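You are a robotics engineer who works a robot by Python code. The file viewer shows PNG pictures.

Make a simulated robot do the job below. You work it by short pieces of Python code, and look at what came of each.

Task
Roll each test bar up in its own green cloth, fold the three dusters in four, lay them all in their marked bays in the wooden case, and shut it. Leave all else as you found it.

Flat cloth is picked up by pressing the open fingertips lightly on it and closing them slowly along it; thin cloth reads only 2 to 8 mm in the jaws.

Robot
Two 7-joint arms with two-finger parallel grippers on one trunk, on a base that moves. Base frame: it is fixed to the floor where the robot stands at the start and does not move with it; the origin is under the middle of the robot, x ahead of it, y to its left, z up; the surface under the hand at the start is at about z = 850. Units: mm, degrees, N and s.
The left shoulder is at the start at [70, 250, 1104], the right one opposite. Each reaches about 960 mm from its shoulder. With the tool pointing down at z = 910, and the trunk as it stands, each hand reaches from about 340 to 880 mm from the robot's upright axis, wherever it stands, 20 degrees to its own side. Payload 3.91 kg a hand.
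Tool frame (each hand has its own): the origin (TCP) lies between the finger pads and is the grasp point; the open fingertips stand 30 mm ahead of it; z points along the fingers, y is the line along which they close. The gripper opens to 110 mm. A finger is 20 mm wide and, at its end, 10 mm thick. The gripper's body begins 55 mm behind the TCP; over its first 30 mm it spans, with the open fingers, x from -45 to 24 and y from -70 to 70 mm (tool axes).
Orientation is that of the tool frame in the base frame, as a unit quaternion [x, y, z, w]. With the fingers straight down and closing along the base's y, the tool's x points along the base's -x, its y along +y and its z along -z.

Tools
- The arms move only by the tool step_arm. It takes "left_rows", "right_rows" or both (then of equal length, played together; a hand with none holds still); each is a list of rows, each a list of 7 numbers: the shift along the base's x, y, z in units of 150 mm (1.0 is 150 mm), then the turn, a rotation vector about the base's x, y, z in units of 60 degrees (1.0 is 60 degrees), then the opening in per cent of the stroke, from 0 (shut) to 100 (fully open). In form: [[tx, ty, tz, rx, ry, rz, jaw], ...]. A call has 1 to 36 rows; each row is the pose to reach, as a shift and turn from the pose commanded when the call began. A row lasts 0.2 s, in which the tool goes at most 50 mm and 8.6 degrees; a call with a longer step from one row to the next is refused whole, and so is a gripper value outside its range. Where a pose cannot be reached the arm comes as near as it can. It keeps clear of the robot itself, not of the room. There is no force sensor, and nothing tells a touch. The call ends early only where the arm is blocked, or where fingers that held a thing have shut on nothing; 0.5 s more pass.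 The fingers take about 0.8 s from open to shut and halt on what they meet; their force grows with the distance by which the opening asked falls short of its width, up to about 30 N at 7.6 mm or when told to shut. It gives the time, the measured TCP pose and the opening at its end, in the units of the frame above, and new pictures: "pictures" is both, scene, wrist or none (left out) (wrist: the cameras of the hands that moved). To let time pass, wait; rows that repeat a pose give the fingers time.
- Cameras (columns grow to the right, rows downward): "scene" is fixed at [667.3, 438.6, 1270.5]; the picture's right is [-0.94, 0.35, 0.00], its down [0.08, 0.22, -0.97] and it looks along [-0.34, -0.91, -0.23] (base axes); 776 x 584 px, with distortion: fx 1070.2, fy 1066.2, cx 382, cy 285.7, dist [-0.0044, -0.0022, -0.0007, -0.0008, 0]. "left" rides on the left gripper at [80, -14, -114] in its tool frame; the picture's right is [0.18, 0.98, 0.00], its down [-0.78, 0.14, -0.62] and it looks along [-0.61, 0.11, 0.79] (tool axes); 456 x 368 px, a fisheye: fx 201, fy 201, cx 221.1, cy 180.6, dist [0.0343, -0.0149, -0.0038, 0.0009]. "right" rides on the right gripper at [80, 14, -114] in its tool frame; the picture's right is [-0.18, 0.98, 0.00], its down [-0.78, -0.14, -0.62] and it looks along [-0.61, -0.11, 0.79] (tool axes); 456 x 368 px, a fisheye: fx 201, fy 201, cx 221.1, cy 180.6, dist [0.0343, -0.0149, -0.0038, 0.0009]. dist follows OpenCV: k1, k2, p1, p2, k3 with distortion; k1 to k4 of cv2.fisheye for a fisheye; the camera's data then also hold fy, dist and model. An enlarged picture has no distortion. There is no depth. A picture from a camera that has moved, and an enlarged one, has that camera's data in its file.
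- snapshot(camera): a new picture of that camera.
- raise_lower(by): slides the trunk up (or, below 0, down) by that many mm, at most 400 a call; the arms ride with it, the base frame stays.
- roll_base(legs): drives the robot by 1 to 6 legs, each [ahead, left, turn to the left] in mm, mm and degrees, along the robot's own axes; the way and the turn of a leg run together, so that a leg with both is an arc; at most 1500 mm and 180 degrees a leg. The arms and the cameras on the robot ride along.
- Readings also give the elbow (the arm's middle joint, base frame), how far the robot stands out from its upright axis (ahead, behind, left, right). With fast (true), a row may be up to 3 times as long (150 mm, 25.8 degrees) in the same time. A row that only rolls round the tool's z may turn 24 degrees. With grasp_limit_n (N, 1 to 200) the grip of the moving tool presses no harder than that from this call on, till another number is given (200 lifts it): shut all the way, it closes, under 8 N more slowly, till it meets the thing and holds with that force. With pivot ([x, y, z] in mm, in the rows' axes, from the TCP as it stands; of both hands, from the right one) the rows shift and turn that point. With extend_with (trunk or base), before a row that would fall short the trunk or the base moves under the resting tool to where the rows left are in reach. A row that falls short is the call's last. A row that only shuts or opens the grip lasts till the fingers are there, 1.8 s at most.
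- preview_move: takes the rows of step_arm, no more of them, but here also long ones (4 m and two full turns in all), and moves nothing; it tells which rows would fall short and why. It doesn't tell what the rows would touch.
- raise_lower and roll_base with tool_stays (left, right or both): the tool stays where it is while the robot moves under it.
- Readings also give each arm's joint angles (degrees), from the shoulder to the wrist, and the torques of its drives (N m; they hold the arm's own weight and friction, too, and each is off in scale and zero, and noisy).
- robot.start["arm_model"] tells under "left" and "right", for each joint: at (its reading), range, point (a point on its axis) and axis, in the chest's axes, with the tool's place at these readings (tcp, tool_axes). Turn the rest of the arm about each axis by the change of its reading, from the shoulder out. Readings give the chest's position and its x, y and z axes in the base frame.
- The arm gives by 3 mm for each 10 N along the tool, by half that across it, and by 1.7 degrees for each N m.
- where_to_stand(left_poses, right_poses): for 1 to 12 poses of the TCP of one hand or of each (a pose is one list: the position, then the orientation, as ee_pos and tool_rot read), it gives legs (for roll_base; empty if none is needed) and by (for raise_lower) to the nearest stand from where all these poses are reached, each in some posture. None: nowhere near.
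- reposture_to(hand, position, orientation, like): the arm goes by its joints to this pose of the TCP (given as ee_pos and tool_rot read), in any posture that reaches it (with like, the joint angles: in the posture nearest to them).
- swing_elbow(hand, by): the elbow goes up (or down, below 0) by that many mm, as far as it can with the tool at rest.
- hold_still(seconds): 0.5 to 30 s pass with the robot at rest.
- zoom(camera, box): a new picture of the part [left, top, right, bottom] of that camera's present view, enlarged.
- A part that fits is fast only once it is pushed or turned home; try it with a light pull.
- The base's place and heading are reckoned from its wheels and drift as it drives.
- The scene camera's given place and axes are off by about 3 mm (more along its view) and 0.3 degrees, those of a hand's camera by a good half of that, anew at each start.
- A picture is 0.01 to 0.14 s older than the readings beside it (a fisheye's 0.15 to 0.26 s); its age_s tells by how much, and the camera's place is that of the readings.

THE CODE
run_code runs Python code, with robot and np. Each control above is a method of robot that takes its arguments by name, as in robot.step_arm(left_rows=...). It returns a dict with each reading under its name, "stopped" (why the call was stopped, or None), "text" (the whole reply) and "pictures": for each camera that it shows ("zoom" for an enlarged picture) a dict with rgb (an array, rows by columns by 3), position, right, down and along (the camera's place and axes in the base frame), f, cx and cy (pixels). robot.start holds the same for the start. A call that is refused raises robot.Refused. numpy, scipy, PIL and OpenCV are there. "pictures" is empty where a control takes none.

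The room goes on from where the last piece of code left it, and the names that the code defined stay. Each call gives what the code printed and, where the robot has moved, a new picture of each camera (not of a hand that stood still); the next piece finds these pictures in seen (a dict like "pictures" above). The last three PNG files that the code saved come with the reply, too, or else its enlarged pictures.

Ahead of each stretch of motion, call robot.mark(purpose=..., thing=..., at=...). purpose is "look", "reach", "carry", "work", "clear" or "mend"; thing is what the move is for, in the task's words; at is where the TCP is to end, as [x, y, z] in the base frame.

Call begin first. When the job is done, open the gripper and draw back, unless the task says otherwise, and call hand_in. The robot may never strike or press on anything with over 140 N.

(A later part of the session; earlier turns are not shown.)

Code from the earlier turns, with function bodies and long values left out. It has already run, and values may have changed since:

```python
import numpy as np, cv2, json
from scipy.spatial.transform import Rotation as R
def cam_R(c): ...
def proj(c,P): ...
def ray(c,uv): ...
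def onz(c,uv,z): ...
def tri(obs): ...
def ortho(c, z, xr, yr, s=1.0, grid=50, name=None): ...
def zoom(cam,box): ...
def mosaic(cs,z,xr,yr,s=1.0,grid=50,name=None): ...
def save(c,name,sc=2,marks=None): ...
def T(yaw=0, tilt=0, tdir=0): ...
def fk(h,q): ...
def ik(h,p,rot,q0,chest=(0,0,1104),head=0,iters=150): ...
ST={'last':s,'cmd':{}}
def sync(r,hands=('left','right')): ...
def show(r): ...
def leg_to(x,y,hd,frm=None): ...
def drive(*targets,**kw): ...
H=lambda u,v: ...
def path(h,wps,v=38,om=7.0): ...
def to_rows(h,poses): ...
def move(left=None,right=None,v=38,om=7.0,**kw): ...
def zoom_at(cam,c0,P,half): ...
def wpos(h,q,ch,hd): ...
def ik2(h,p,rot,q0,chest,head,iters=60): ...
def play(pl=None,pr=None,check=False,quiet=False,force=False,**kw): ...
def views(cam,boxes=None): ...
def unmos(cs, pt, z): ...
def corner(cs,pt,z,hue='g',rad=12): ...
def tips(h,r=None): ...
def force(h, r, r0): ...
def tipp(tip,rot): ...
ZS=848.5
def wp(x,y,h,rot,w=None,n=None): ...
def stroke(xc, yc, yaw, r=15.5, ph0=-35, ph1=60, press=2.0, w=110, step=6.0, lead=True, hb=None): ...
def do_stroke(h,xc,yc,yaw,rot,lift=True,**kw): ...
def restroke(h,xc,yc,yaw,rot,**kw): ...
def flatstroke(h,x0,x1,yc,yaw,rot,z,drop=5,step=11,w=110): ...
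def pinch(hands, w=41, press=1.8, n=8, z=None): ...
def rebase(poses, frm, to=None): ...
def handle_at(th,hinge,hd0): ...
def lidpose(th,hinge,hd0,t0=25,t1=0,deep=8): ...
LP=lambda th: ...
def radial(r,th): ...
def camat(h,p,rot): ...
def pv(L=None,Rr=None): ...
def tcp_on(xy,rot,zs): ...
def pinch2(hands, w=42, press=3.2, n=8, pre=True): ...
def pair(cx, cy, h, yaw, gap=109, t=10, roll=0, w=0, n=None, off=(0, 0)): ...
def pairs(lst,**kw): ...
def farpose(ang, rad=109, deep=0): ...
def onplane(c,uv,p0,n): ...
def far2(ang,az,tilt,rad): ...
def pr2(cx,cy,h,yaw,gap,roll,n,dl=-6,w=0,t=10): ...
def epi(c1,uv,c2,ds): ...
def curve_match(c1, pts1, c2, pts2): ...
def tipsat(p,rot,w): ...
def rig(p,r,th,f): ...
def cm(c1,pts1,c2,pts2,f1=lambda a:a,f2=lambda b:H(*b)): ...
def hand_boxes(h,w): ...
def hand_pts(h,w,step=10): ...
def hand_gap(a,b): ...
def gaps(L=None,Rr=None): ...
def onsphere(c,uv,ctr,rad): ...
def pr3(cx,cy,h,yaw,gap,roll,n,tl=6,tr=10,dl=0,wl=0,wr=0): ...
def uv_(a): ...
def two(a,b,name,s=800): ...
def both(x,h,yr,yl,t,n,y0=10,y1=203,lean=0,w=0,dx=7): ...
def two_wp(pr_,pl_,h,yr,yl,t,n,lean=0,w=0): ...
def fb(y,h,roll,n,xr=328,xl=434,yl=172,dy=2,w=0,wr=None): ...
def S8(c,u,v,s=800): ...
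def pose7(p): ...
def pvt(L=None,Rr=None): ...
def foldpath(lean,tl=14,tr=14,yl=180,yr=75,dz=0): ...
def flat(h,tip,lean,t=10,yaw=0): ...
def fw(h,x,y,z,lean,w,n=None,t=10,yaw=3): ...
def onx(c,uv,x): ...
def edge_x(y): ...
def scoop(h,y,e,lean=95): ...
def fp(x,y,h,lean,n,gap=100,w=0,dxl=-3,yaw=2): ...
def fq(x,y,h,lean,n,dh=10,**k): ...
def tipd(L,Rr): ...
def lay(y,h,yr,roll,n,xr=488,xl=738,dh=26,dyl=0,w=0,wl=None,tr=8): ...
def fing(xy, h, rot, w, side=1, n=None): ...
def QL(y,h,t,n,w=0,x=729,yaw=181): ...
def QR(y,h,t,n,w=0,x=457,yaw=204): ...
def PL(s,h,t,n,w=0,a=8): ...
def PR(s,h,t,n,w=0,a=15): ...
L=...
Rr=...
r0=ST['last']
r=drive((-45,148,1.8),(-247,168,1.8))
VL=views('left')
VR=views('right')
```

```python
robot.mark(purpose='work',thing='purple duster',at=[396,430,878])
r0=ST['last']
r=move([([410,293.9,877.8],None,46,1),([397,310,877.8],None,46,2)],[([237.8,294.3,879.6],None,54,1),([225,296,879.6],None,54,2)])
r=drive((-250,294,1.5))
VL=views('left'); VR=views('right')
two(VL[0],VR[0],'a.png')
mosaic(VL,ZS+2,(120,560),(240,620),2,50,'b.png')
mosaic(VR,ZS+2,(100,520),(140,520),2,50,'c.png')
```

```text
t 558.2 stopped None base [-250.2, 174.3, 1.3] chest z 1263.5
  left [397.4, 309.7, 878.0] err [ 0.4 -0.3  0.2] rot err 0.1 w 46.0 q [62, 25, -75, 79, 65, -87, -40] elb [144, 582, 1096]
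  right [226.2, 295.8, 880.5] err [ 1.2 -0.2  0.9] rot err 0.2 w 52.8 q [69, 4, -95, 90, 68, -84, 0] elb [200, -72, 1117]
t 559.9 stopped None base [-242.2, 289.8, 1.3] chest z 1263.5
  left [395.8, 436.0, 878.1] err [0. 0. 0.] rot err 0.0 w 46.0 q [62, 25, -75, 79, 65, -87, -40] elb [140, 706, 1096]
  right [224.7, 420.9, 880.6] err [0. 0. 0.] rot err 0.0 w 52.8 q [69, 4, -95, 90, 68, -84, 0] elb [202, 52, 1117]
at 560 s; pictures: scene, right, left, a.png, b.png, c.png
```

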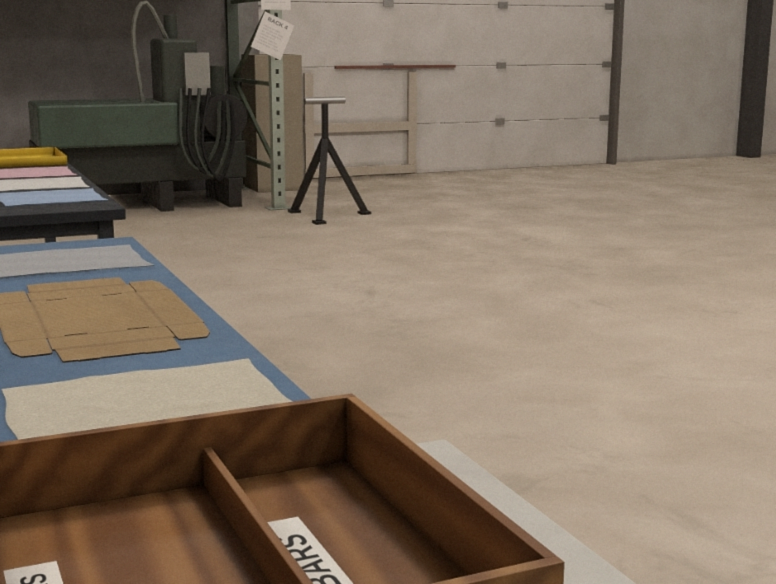

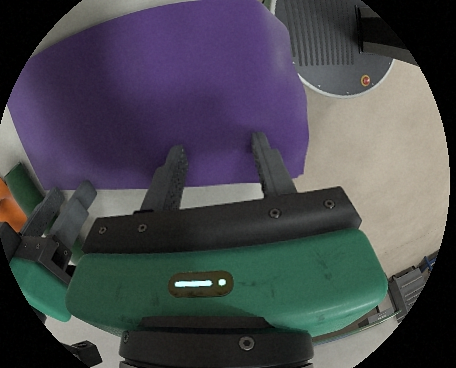

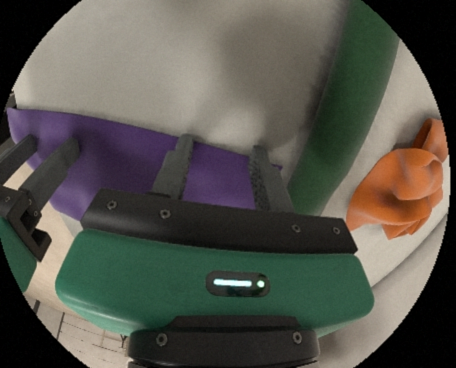

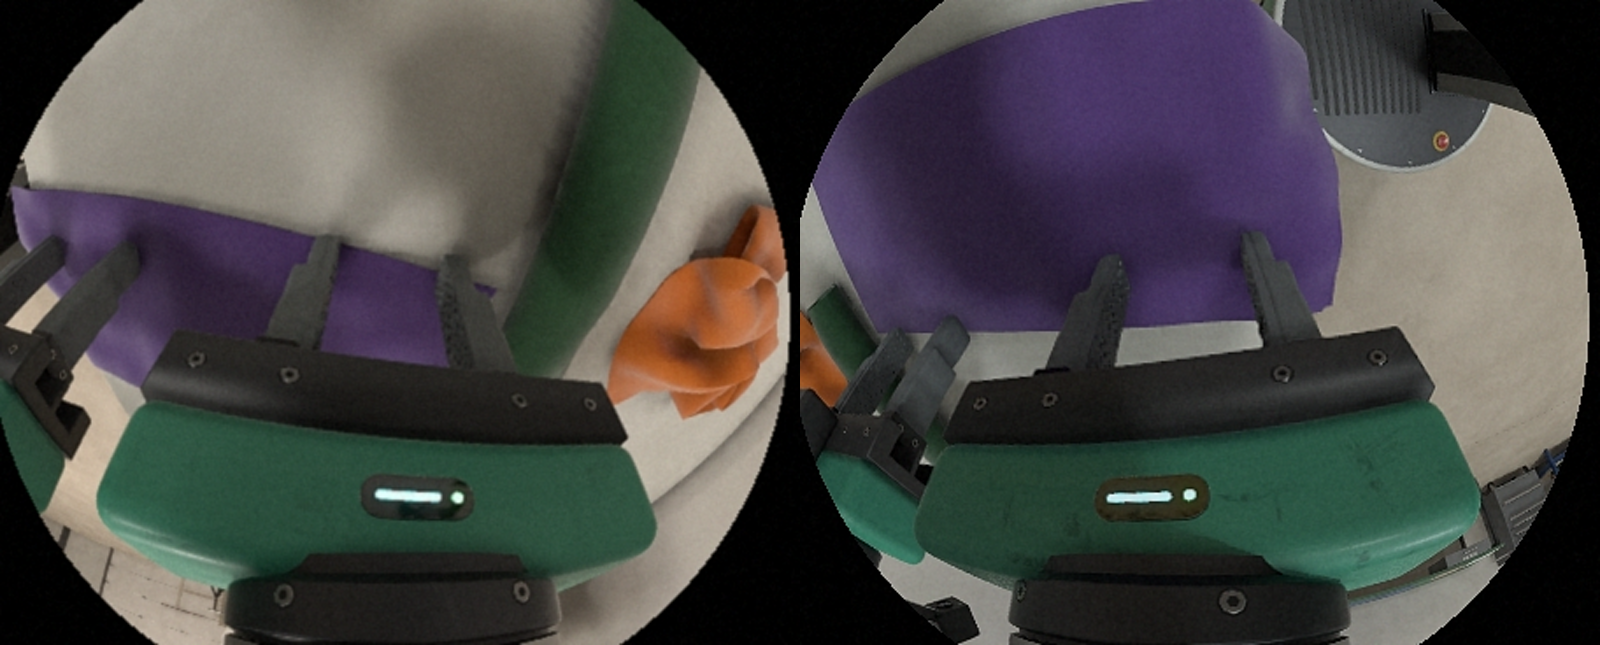

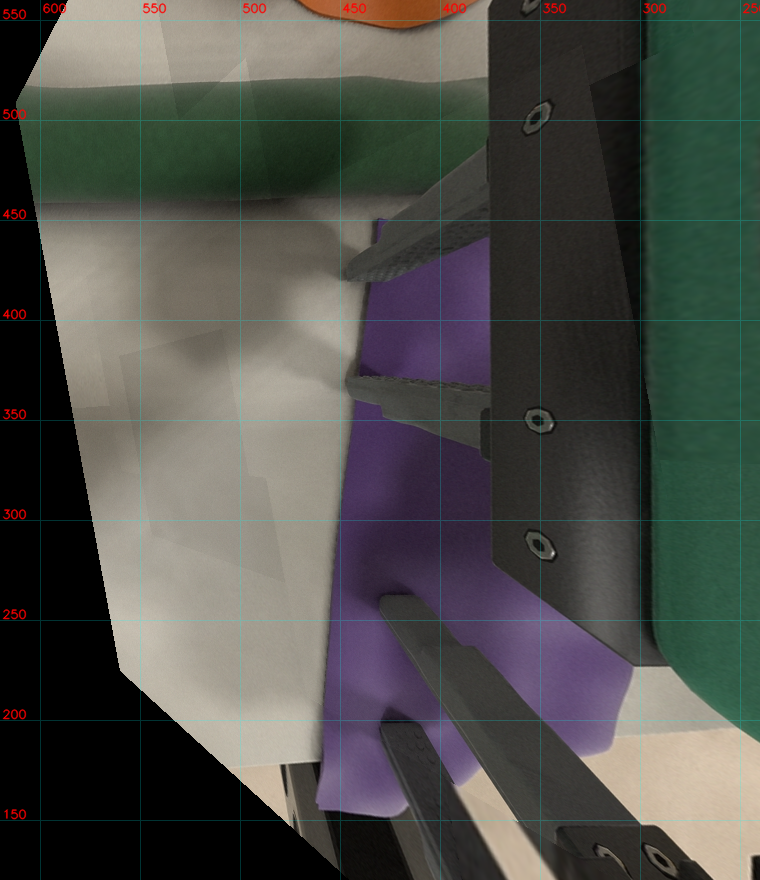

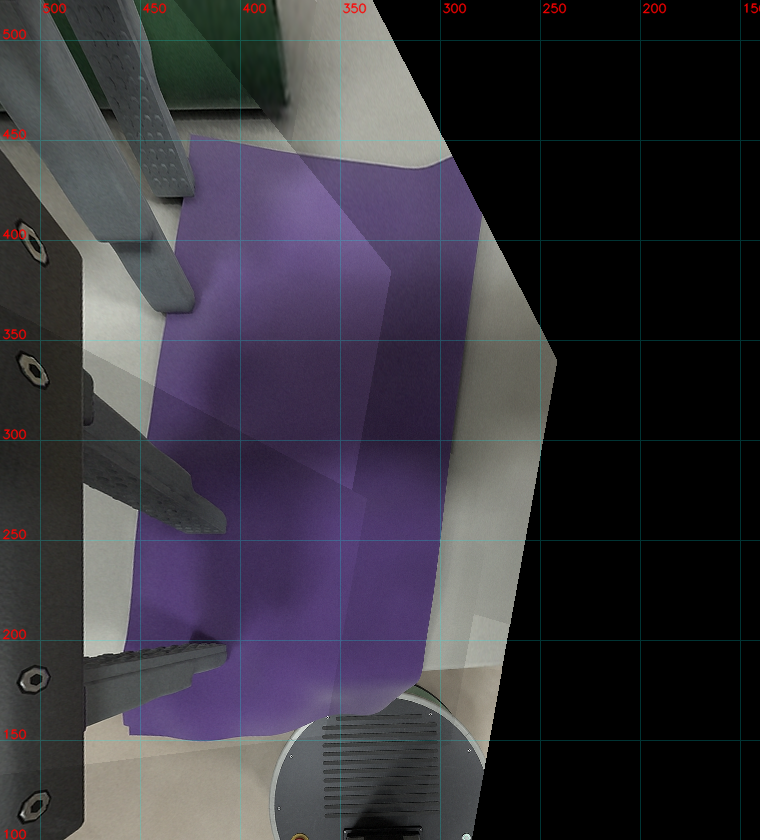

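```python
r0=ST['last']
Rl=ST['cmd']['left'][1]; Rr_=ST['cmd']['right'][1]
r1=move([([394,428,890],None,46,1),([394,400,890],None,46,2),([394,398,883],None,46,1)],quiet=True)
r=move([([394,398,875.8],None,46,2)],[([224.7,420.9,879.4],None,54,2)])
print(force('left',r,r1),force('right',r,r0))
Z9=R.from_euler('z',9,degrees=True)
r=move([([393.5,428,875.8],Z9*Rl,46,4)],[([222.8,424.3,879.4],Z9*Rr_,54,4)])
VL=views('left'); VR=views('right')
two(VL[0],VR[0],'a.png')
mosaic(VL,ZS+2,(120,560),(240,620),2,50,'b.png')
mosaic(VR,ZS+2,(100,520),(140,520),2,50,'c.png')
```

```text
t 561.9 stopped None base [-242.2, 289.7, 1.3] chest z 1263.3
  left [394.5, 396.8, 877.0] err [ 0.5 -1.2  1.2] rot err 0.1 w 46.0 q [62, 20, -76, 78, 64, -88, -38] elb [151, 678, 1091]
  right [224.9, 420.2, 880.6] err [ 0.2 -0.7  1.2] rot err 0.2 w 52.8 q [69, 4, -95, 90, 68, -84, 0] elb [202, 52, 1117]
[0.1 0.7 4. ] [ 0.7  0.6 -0.2]
t 563.2 stopped None base [-242.2, 289.7, 1.3] chest z 1263.4
  left [394.0, 427.0, 877.0] err [ 0.5 -1.   1.2] rot err 0.4 w 46.0 q [61, 24, -74, 79, 63, -88, -31] elb [140, 700, 1088]
  right [222.5, 423.1, 880.5] err [-0.3 -1.2  1.1] rot err 0.2 w 52.8 q [69, 3, -95, 90, 69, -84, -8] elb [204, 55, 1120]
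at 564 s; pictures: scene, right, left, a.png, b.png, c.png
```

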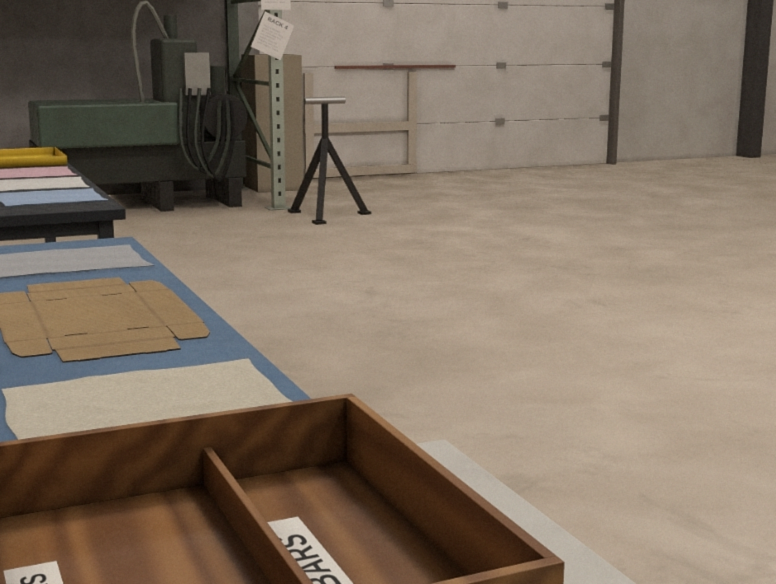

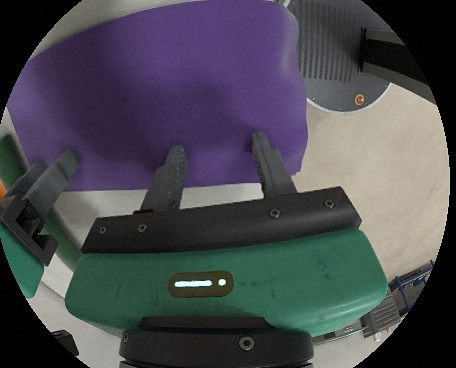

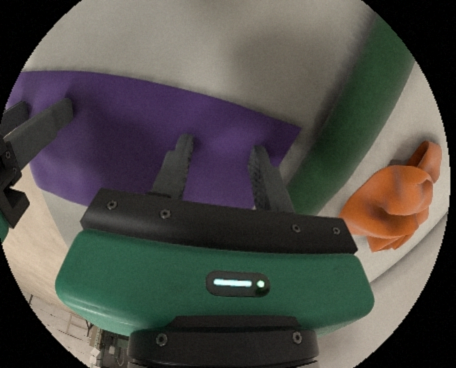

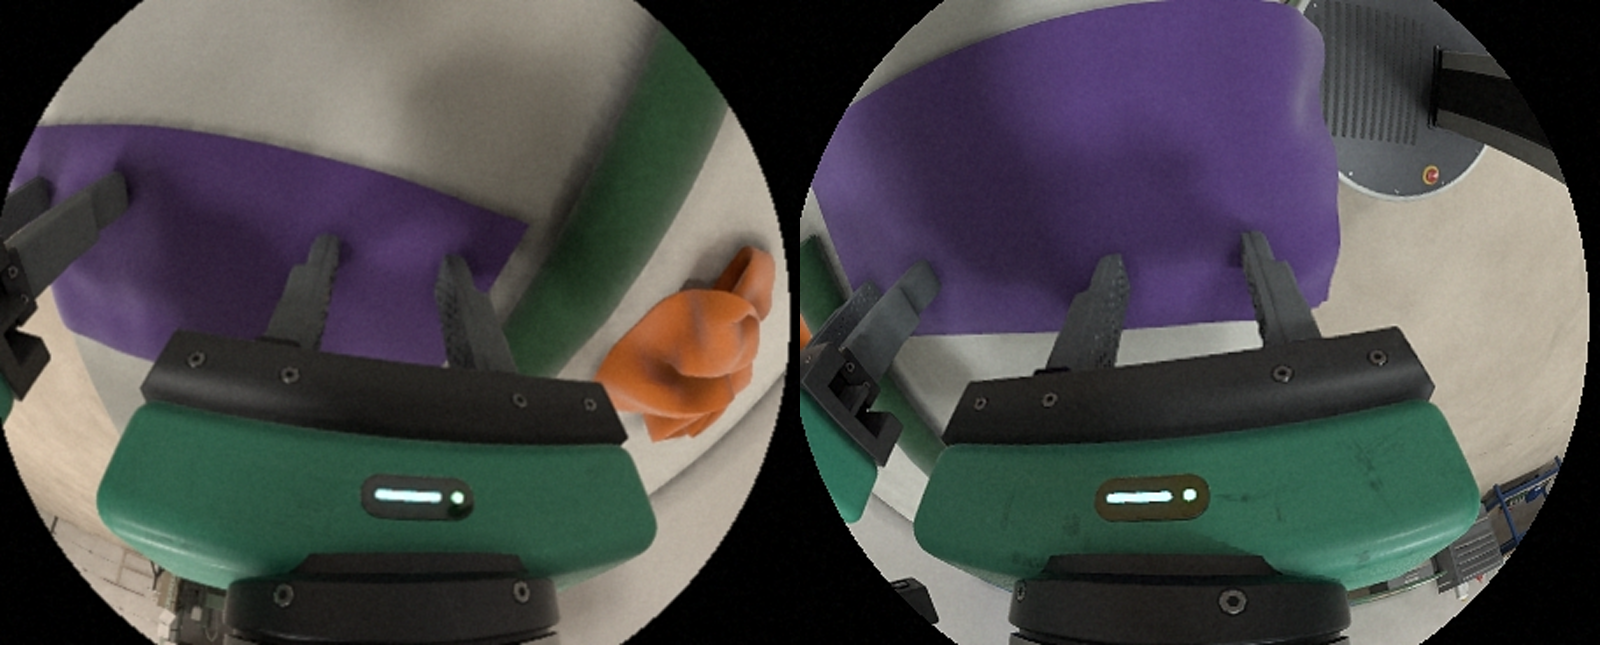

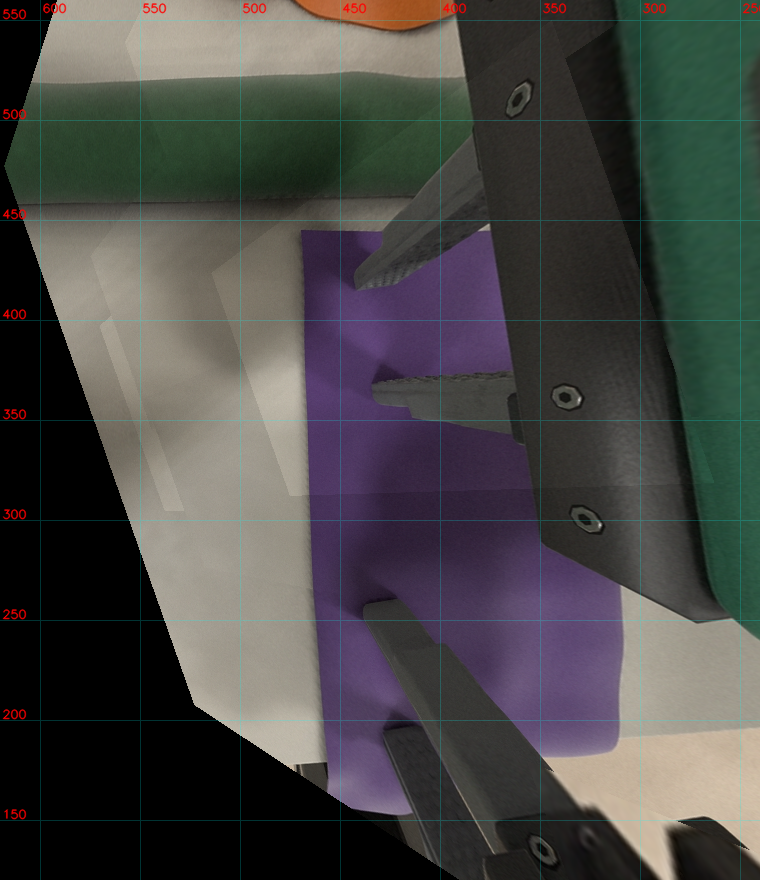

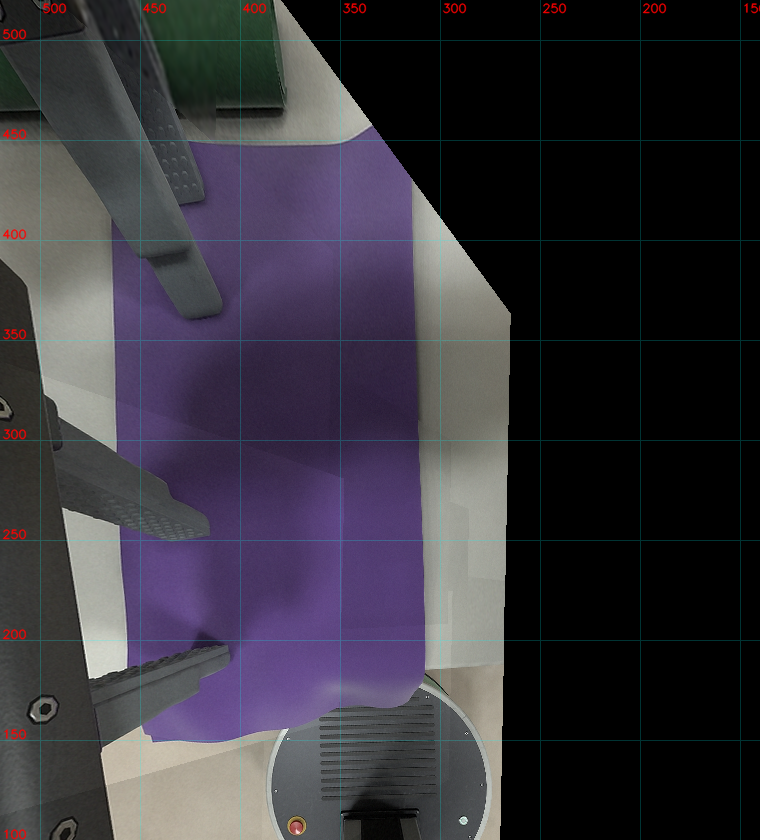

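```python
yl,yr=440,326; el,er=180,184
L=[([390,432,915],None,46,1),fw('left',300,455,935,8,60,3),fw('left',185,448,925,42,80,4),fw('left',el-44,yl,875,68,80,4),fw('left',el-54,yl,846,90,80,3)]
Rr=[([222,415,915],None,54,1),fw('right',205,335,935,15,66,3),fw('right',175,322,915,42,80,4),fw('right',er-40,yr,875,68,80,4),fw('right',er-54,yr,846,90,80,3)]
print(gaps(L,Rr),pvt(L,Rr))
L2=L+scoop('left',yl,el); R2=Rr+scoop('right',yr,er)
print(gaps(L2,R2),pvt(L2,R2))
def fp2(x,h,lean,n,w=0,dy=0): return fw('left',x-4,yl+dy,ZS+h,lean,w,n),fw('right',x,yr+dy,ZS+h,lean,w,n)
pp=[(192,40,72,3),(235,92,45,4),(288,128,15,4),(340,104,-10,4),(385,58,-24,2),(422,20,-30,2)]
L3=L2+[fp2(*p)[0] for p in pp]; R3=R2+[fp2(*p)[1] for p in pp]
print(gaps(L3,R3),pvt(L3,R3))
```

```text
[25, 16, 55, 80, 77, 71, 67, 64, 61, 58, 54, 52, 51, 51, 51, 51, 51] OK
[25, 16, 55, 80, 77, 71, 67, 64, 61, 58, 54, 52, 51, 51, 51, 51, 52, 54, 54, 52, 51, 51, 51, 51, 51, 51, 51, 51, 51] OK
[25, 16, 55, 80, 77, 71, 67, 64, 61, 58, 54, 52, 51, 51, 51, 51, 52, 54, 54, 52, 51, 51, 51, 51, 51, 51, 51, 51, 51, 51, 51, 51, 52, 52, 52, 52, 52, 52, 52, 52, 52, 52, 52, 54, 54, 53, 52, 51] OK
at 564 s; pictures: scene
```

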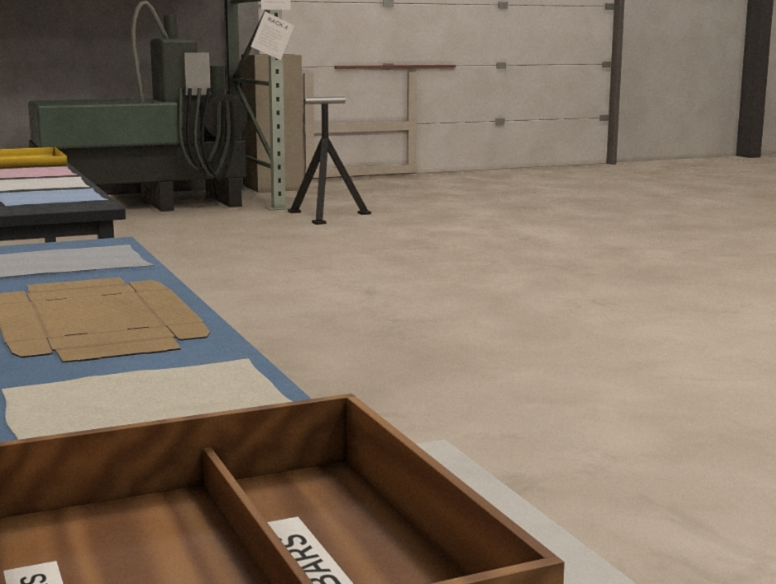

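```python
L[0]=([394,444,915],None,46,1); Rr[0]=([218,396,915],None,54,1)
print(gaps(L,Rr),pvt(L,Rr))
if min(gaps(L,Rr))>15 and pvt(L,Rr)=='OK':
    robot.mark(purpose='reach',thing='purple duster',at=list(L[-1][0]))
    move(L,Rr)
    cl=robot.snapshot(camera='left')['pictures']['left']; cr=robot.snapshot(camera='right')['pictures']['right']
    zl=zoom('left',[120,20,320,220]); zr=zoom('right',[120,20,320,220]); two(zl,zr,'a.png')
```

```text
[37, 36, 66, 80, 77, 71, 67, 64, 61, 58, 54, 52, 51, 51, 51, 51, 51] OK
t 567.3 stopped None base [-242.2, 289.7, 1.3] chest z 1263.6
  left [96.3, 443.4, 846.3] err [ 0.1 -0.3  0.3] rot err 0.3 w 80.0 q [20, 44, -100, 118, -78, -84, 18] elb [-92, 812, 980]
  right [100.5, 318.9, 846.6] err [-0.3 -0.4  0.6] rot err 0.3 w 79.8 q [44, 13, -127, 109, -54, -110, 18] elb [99, -20, 974]
at 567 s; pictures: scene, right, left, a.png
```

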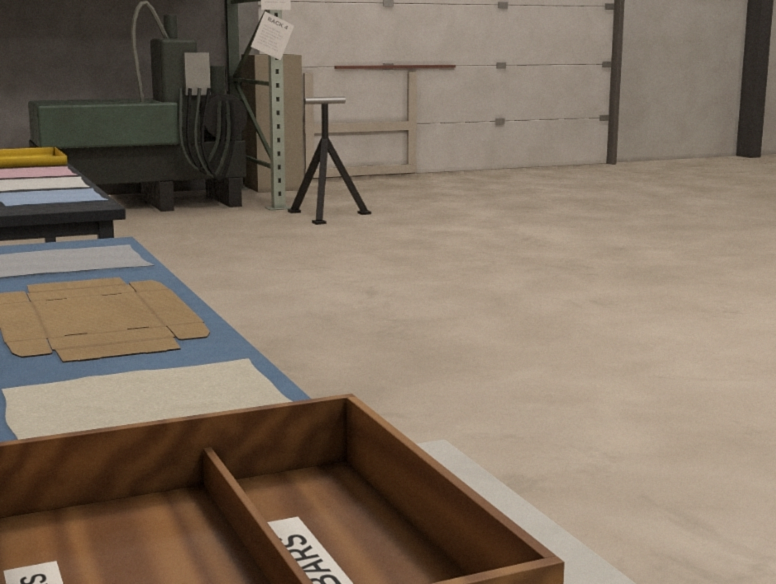

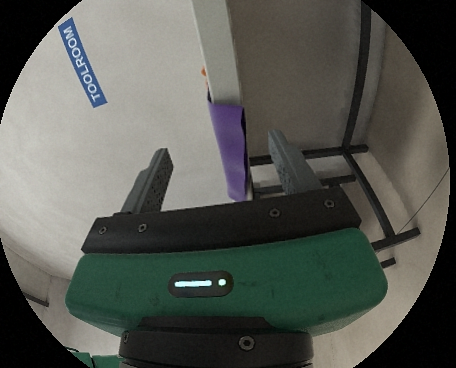

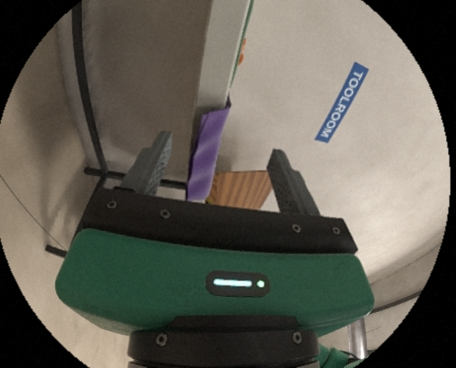

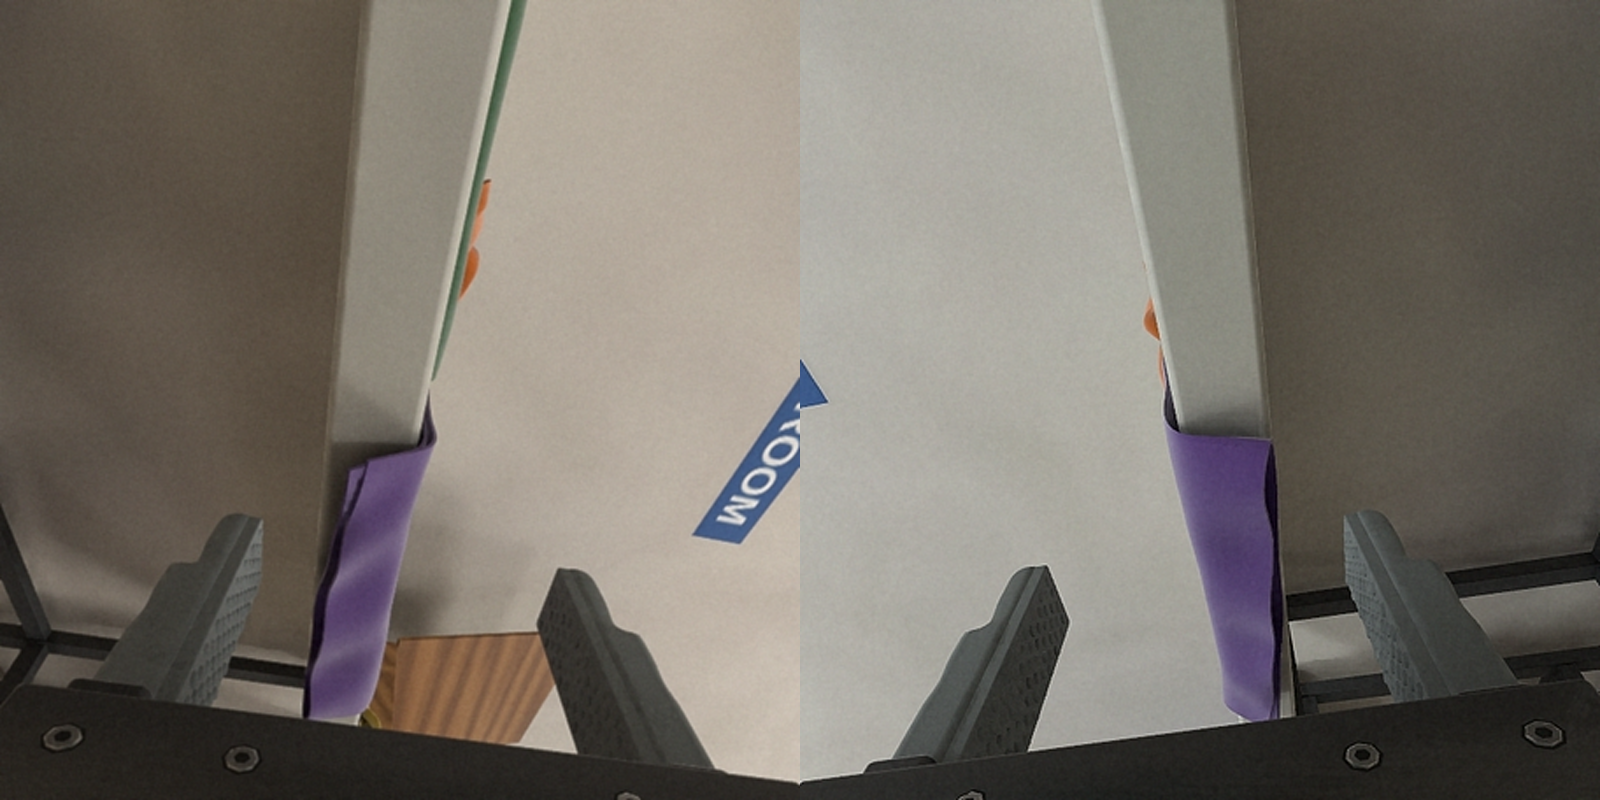

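```python
def ony(c,uv,y):
    D=ray(c,uv); p=np.array(c['position'],float); t=(y-p[1])/D[:,1]; return p+D*t[:,None]
print(cl['position'],cr['position'])
print('L corner bottom layer',ony(zl,S8(zl,349,469),457).round(0),'top',ony(zl,S8(zl,366,460),456).round(0),'bend',ony(zl,S8(zl,436,440),457).round(0))
print('R corner',ony(zr,S8(zr,470,440),308).round(0),'bend',ony(zr,S8(zr,368,428),308).round(0))
print('tri crease corner',tri([(zl,S8(zl,306,716)),(zr,S8(zr,470,440))]))
print('tri free corner',tri([(zl,S8(zl,366,460)),(zr,S8(zr,472,716))]))
for u,v in [(330,440),(345,200)]: print('L lower edge',onx(zl,S8(zl,u,v),179).round(0))
for u,v in [(422,440),(470,200)]: print('L upper edge',onx(zl,S8(zl,u,v),179).round(0))
for u,v in [(470,430),(452,200)]: print('R lower edge',onx(zr,S8(zr,u,v),186).round(0))
for u,v in [(377,420),(333,200)]: print('R upper edge',onx(zr,S8(zr,u,v),186).round(0))
two(zoom('left',[180,90,260,170]),zoom('right',[190,85,270,165]),'a.png')
```

```text
[ -7.3 536.6 832. ] [  7.4 213.8 832.1]
L corner bottom layer [[149. 457. 827.]] top [[159. 456. 831.]] bend [[180. 457. 853.]]
R corner [[166. 308. 822.]] bend [[184. 308. 853.]]
tri crease corner (array([172.5, 311.9, 820.3]), array([1.1, 1.1]))
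tri free corner (array([162.9, 453.9, 832.4]), array([1.5, 1.5]))
L lower edge [179. 451. 818.]
L lower edge [179. 514. 816.]
L upper edge [179. 456. 848.]
L upper edge [179. 520. 848.]
R lower edge [186. 316. 820.]
R lower edge [186. 254. 819.]
R upper edge [186. 307. 850.]
R upper edge [186. 249. 848.]
at 567 s; pictures: a.png
```

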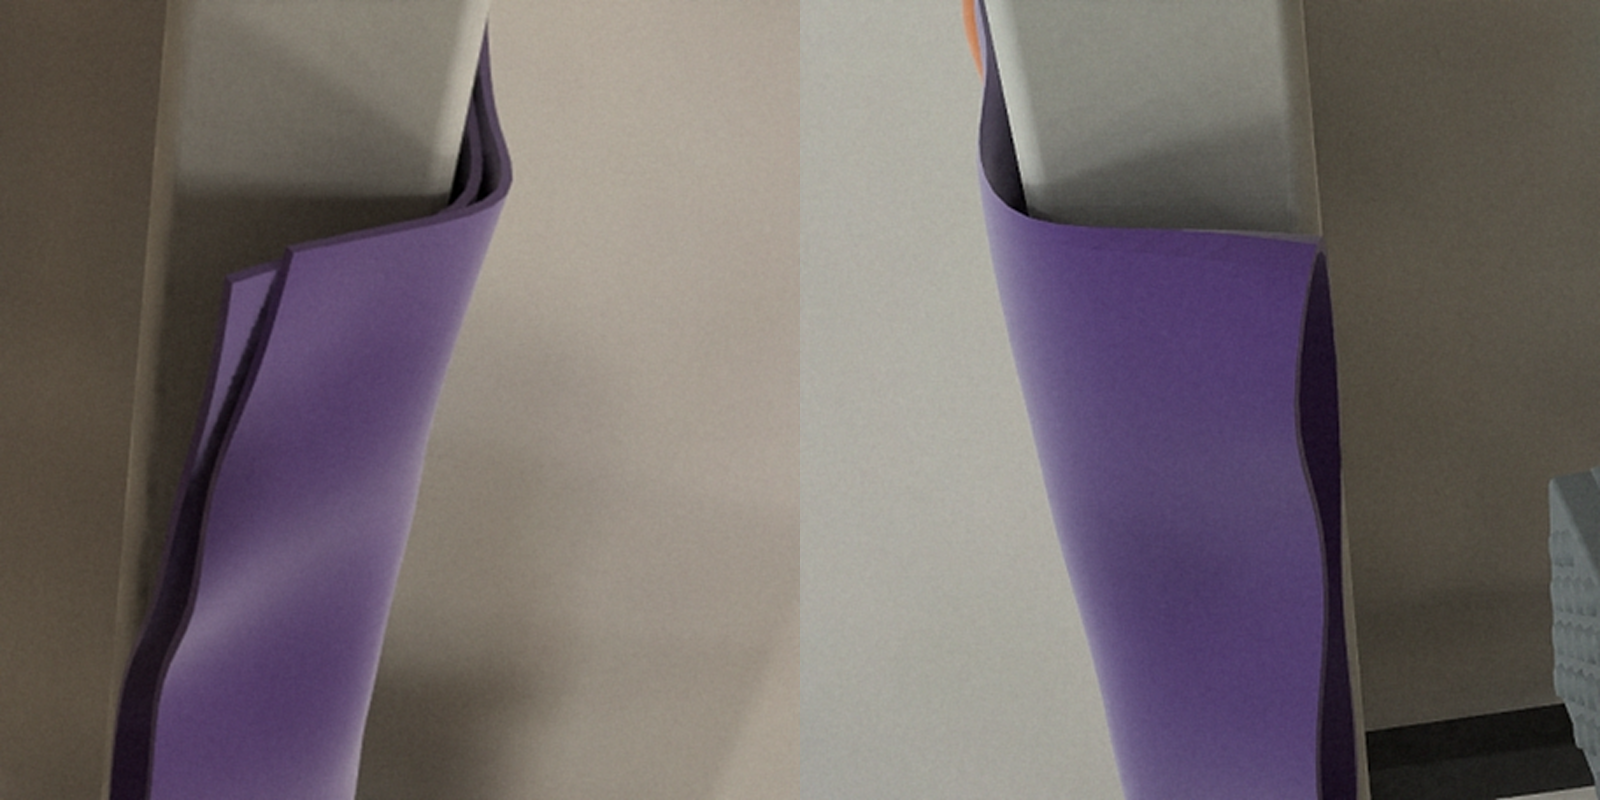

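```python
def sc(h,y,pts,lean=90): return [fw(h,x,y,zl_+w/2,lean,w/1.1,n) for x,zl_,w,n in pts]
Rr=sc('right',328,[(181,805,79,4),(182,817,66,2),(177,823,54,1),(170,831,42,1),(166,840,30,1),(166,848,20,1),(173,850,16,2)])
L=sc('left',440,[(175,805,79,4),(176,817,66,2),(176,823,54,1),(172,832,42,1),(168,841,30,1),(168,848,20,1),(172,850,16,2)])
print(gaps(L,Rr),pvt(L,Rr))
if min(gaps(L,Rr))>15 and pvt(L,Rr)=='OK':
    move(L,Rr)
    two(zoom('left',[170,90,280,200]),zoom('right',[165,90,275,200]),'a.png')
```

```text
[51, 50, 49, 49, 49, 49, 49, 49, 49, 49, 49, 49] OK
time_s: 570.0
left_ee_pos: [147.3, 443.7, 834.6]
left_tool_rot: [0.551, 0.491, 0.441, 0.511]
left_width: 31.7
left_joint angles: [23.8, 43.8, -96.7, 116.3, -68.7, -78.4, 18.4]
left_joint torques: [10.18, 3.95, 3.97, 16.87, -5.79, -1.61, -0.29]
left_elbow: [-74.0, 811.1, 988.1]
right_ee_pos: [153.9, 320.0, 836.7]
right_tool_rot: [0.57, -0.455, 0.42, -0.54]
right_width: 31.4
right_joint angles: [39.6, 19.2, -114.3, 106.9, -55.7, -95.0, 16.1]
right_joint torques: [12.15, -4.36, 4.45, 13.34, -4.21, -1.54, -0.31]
right_elbow: [71.9, -61.0, 964.1]
left joints allow a turn about the tool's z of: [210.0, -160.0]
right joints allow a turn about the tool's z of: [170.0, -200.0]
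trunk travel left (down, up): [-698.0, 242.0]
robot x, y, heading: [-241.8, 289.8, 1.3]
stands out: [440.0, 290.0, 590.0, 440.0]
chest position: [-237.5, 295.6, 1265.0]
chest axes: [[0.9995, 0.0313, -0.0084], [-0.0313, 0.9995, -0.0015], [0.0083, 0.0018, 1.0]]
stopped in row 12 (right hand): the arm was blocked; the commanded pose is now the measured one
t 570.0 stopped stopped in row 12 (right hand): the arm was blocked; the commanded pose is now the measured one base [-241.8, 289.8, 1.3] chest z 1265.0
  left [147.3, 443.7, 834.6] err [  5.1   0.  -23.4] rot err 5.2 w 31.7 q [24, 44, -97, 116, -69, -78, 18] elb [-74, 811, 988]
  right [153.9, 320.0, 836.7] err [ 10.1  -1.3 -21.3] rot err 3.8 w 31.4 q [40, 19, -114, 107, -56, -95, 16] elb [72, -61, 964]
Traceback (most recent call last):
  File "code225", line 6, in <module>
    move(L,Rr)
    ~~~~^^^^^^
  File "code11", line 43, in move
    return play(path('left',left,v,om) if left else None,path('right',right,v,om) if right else None,**kw)
  File "code18", line 14, in play
    print(r['text']); show(r); sync(r,list(ps)); raise RuntimeError('move ended early')
                                                 ^^^^^^^^^^^^^^^^^^^^^^^^^^^^^^^^^^^^^^
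RuntimeError: move ended early
at 570 s; pictures: scene, right, left
```

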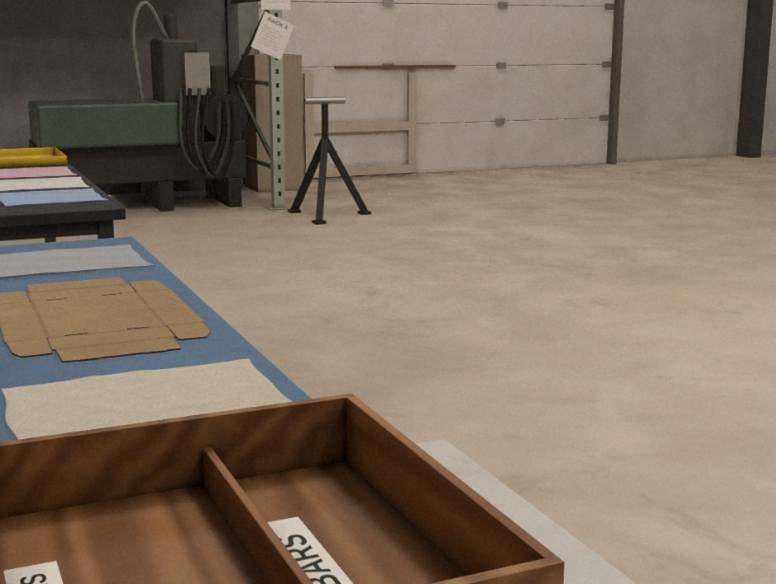

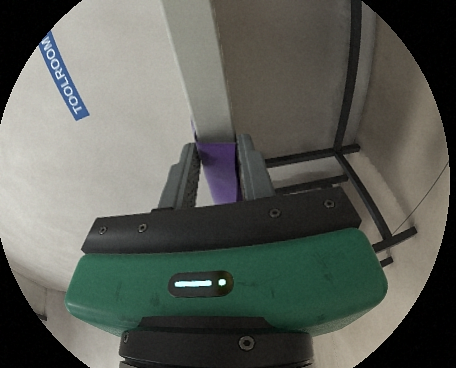

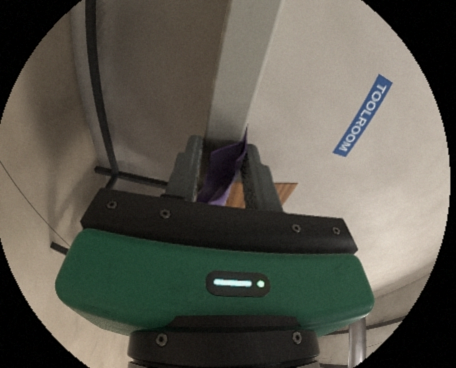

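```python
zl0=zoom('left',[170,100,280,210]); zr0=zoom('right',[165,100,275,210]); two(zl0,zr0,'b.png')
rb=ST['last']; print(tips('left',rb).round(0)); print(tips('right',rb).round(0))
robot.mark(purpose='mend',thing='purple duster',at=[130,443,838])
L=[(ST['cmd']['left'][0]+[0,0,0],None,50,2),fw('left',163,440,838,90,62,3)]
Rr=[(ST['cmd']['right'][0]+[0,0,0],None,50,2),fw('right',168,328,838,90,62,3)]
ST['cmd']['left'][2]=30.;ST['cmd']['right'][2]=30.
move(L,Rr)
zl=zoom('left',[170,90,280,200]); zr=zoom('right',[165,90,275,200]); two(zl,zr,'a.png')
print(ST['last']['left_joint torques'],ST['last']['right_joint torques'])
print(force('left',rb,ST['last']),force('right',rb,ST['last']))
```

```text
[[180. 450. 848.]
 [181. 450. 858.]
 [177. 450. 816.]
 [176. 450. 806.]
 [177. 430. 848.]
 [178. 430. 858.]
 [174. 430. 816.]
 [173. 430. 806.]]
[[184. 317. 819.]
 [184. 317. 809.]
 [186. 317. 850.]
 [187. 317. 860.]
 [180. 337. 819.]
 [179. 337. 809.]
 [182. 337. 851.]
 [182. 337. 861.]]
t 574.1 stopped None base [-244.6, 290.7, 1.8] chest z 1262.8
  left [127.3, 443.0, 843.9] err [-5.9 -0.7  5.9] rot err 1.2 w 61.8 q [22, 43, -98, 115, -76, -82, 19] elb [-81, 808, 980]
  right [133.2, 320.5, 842.5] err [-5.6 -0.8  4.5] rot err 1.1 w 62.3 q [38, 18, -115, 106, -61, -98, 14] elb [62, -56, 952]
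[8.81, 6.74, 3.12, 7.61, -1.02, -0.3, 0.0] [11.9, -0.65, 4.1, 7.31, -0.87, -0.16, 0.1]
[ 14.2  -0.6 -23.4] [ 11.5   3.4 -16.1]
at 574 s; pictures: scene, right, left, b.png, a.png
```

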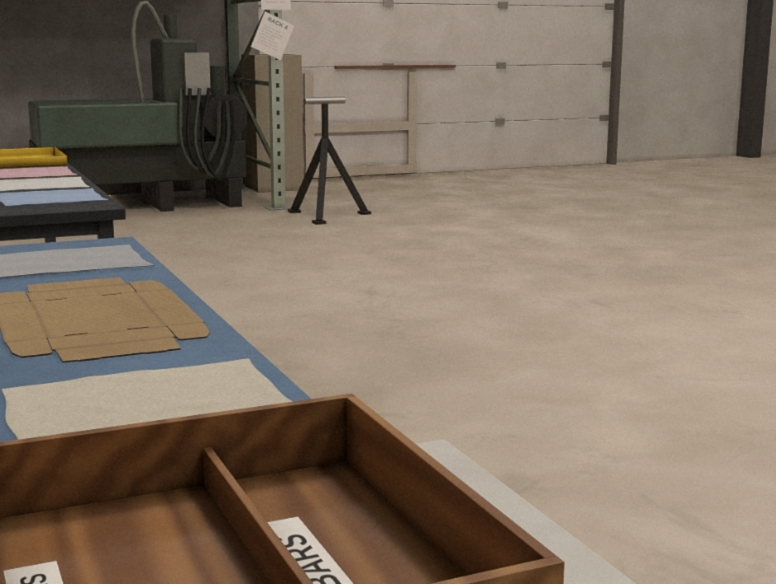

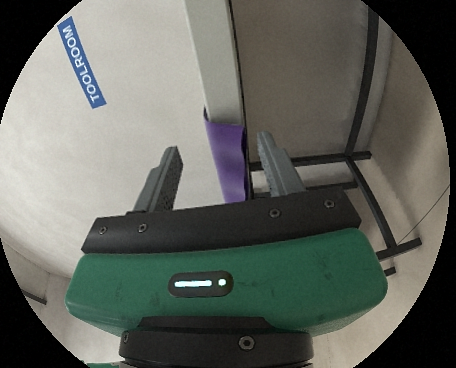

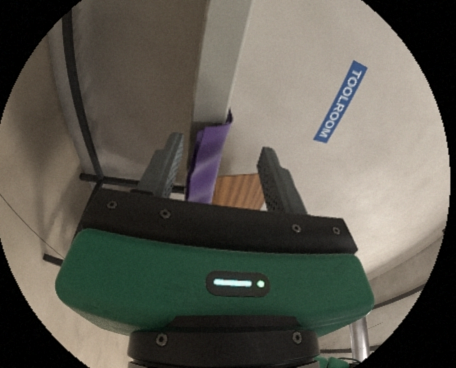

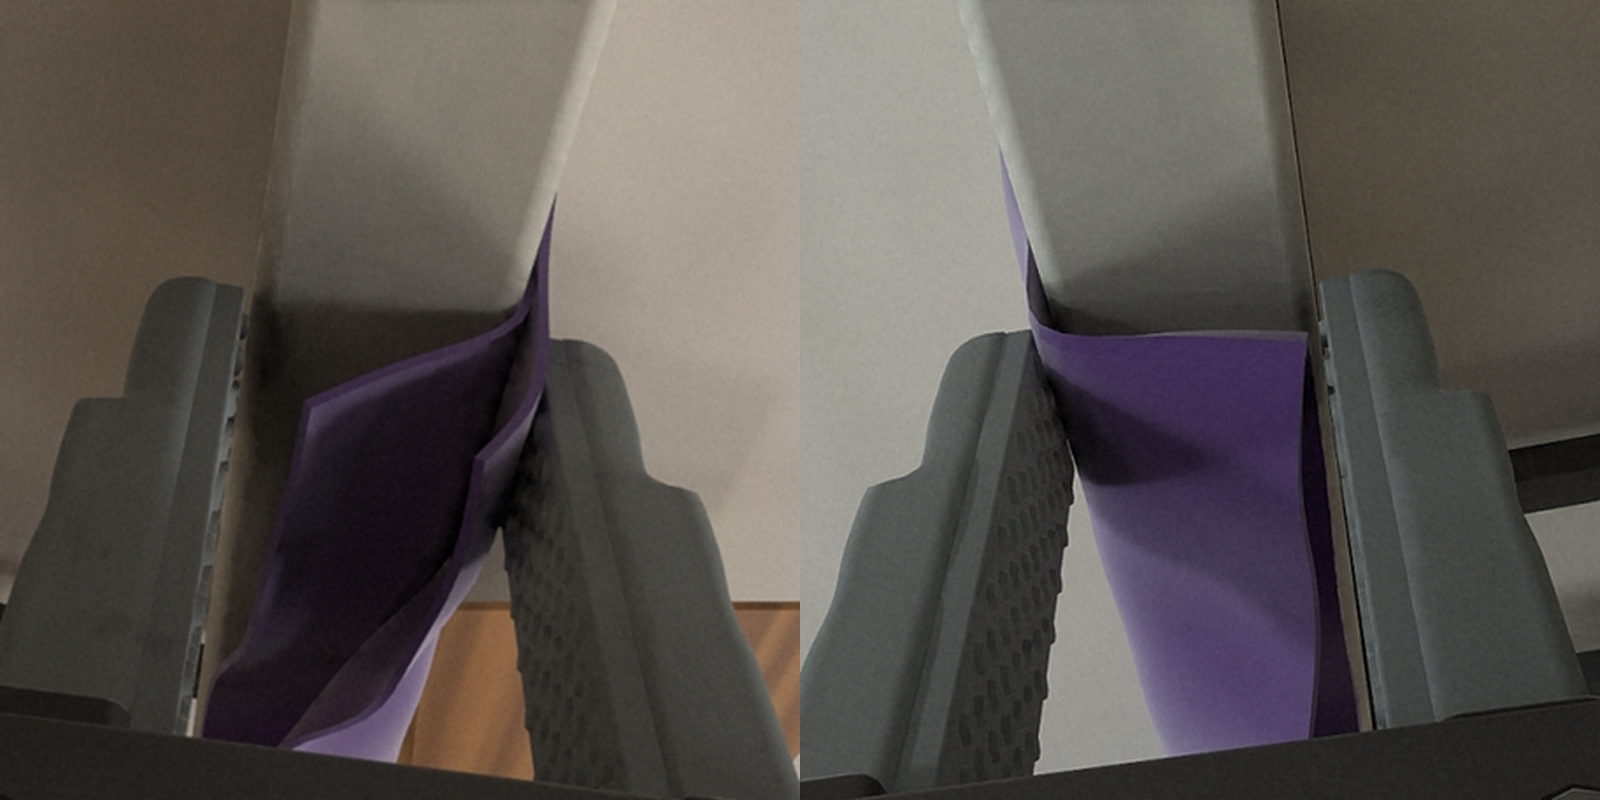

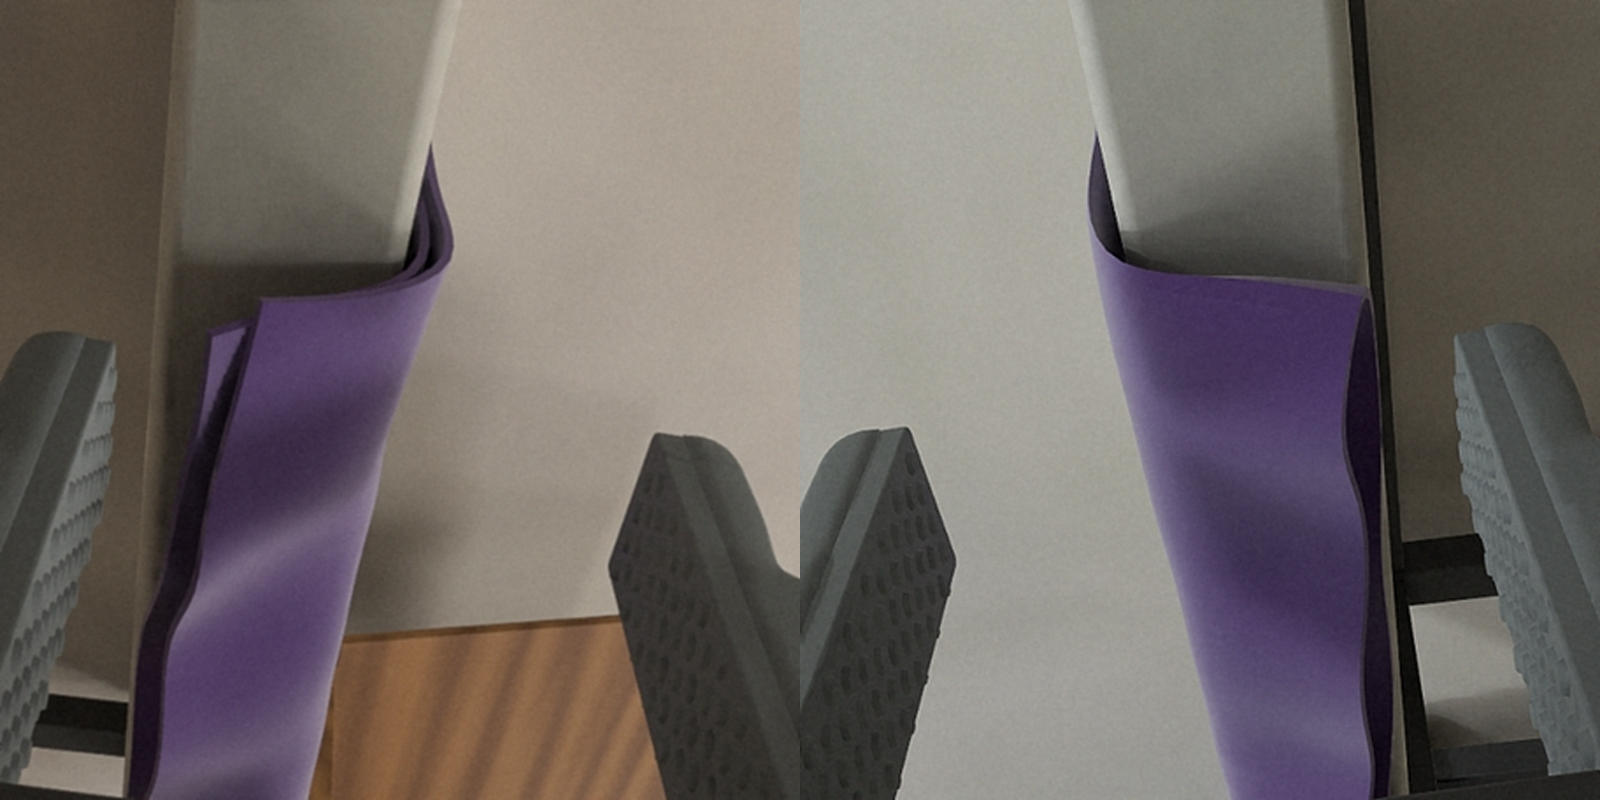

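```python
w_=[ST['cmd'][h][2] for h in('left','right')]; sync(ST['last'])
Rr=sc('right',328,[(174,806,72,3),(175,817,62,2),(171,823,52,1),(165,831,42,1),(161,840,30,1),(161,848,22,1),(168,850,16,2)])
L=sc('left',441,[(166,806,72,3),(167,817,62,2),(167,823,52,1),(165,832,42,1),(162,841,30,1),(162,848,22,1),(165,850,16,2)])
print(gaps(L,Rr),pvt(L,Rr))
if min(gaps(L,Rr))>15 and pvt(L,Rr)=='OK':
    robot.mark(purpose='reach',thing='purple duster',at=list(L[-1][0]))
    move(L,Rr)
    two(zoom('left',[170,90,280,200]),zoom('right',[165,90,275,200]),'a.png')
```

```text
[49, 50, 50, 50, 50, 50, 50, 50, 50, 50, 50] OK
t 576.9 stopped None base [-244.6, 290.7, 1.8] chest z 1262.5
  left [135.5, 444.3, 858.6] err [ 0.3 -0.4  0.6] rot err 0.3 w 14.1 q [24, 44, -97, 118, -74, -81, 18] elb [-76, 814, 987]
  right [138.9, 321.2, 858.8] err [ 0.1 -0.1  0.8] rot err 0.2 w 14.2 q [38, 19, -113, 109, -60, -97, 13] elb [66, -62, 957]
at 577 s; pictures: scene, right, left, a.png
```

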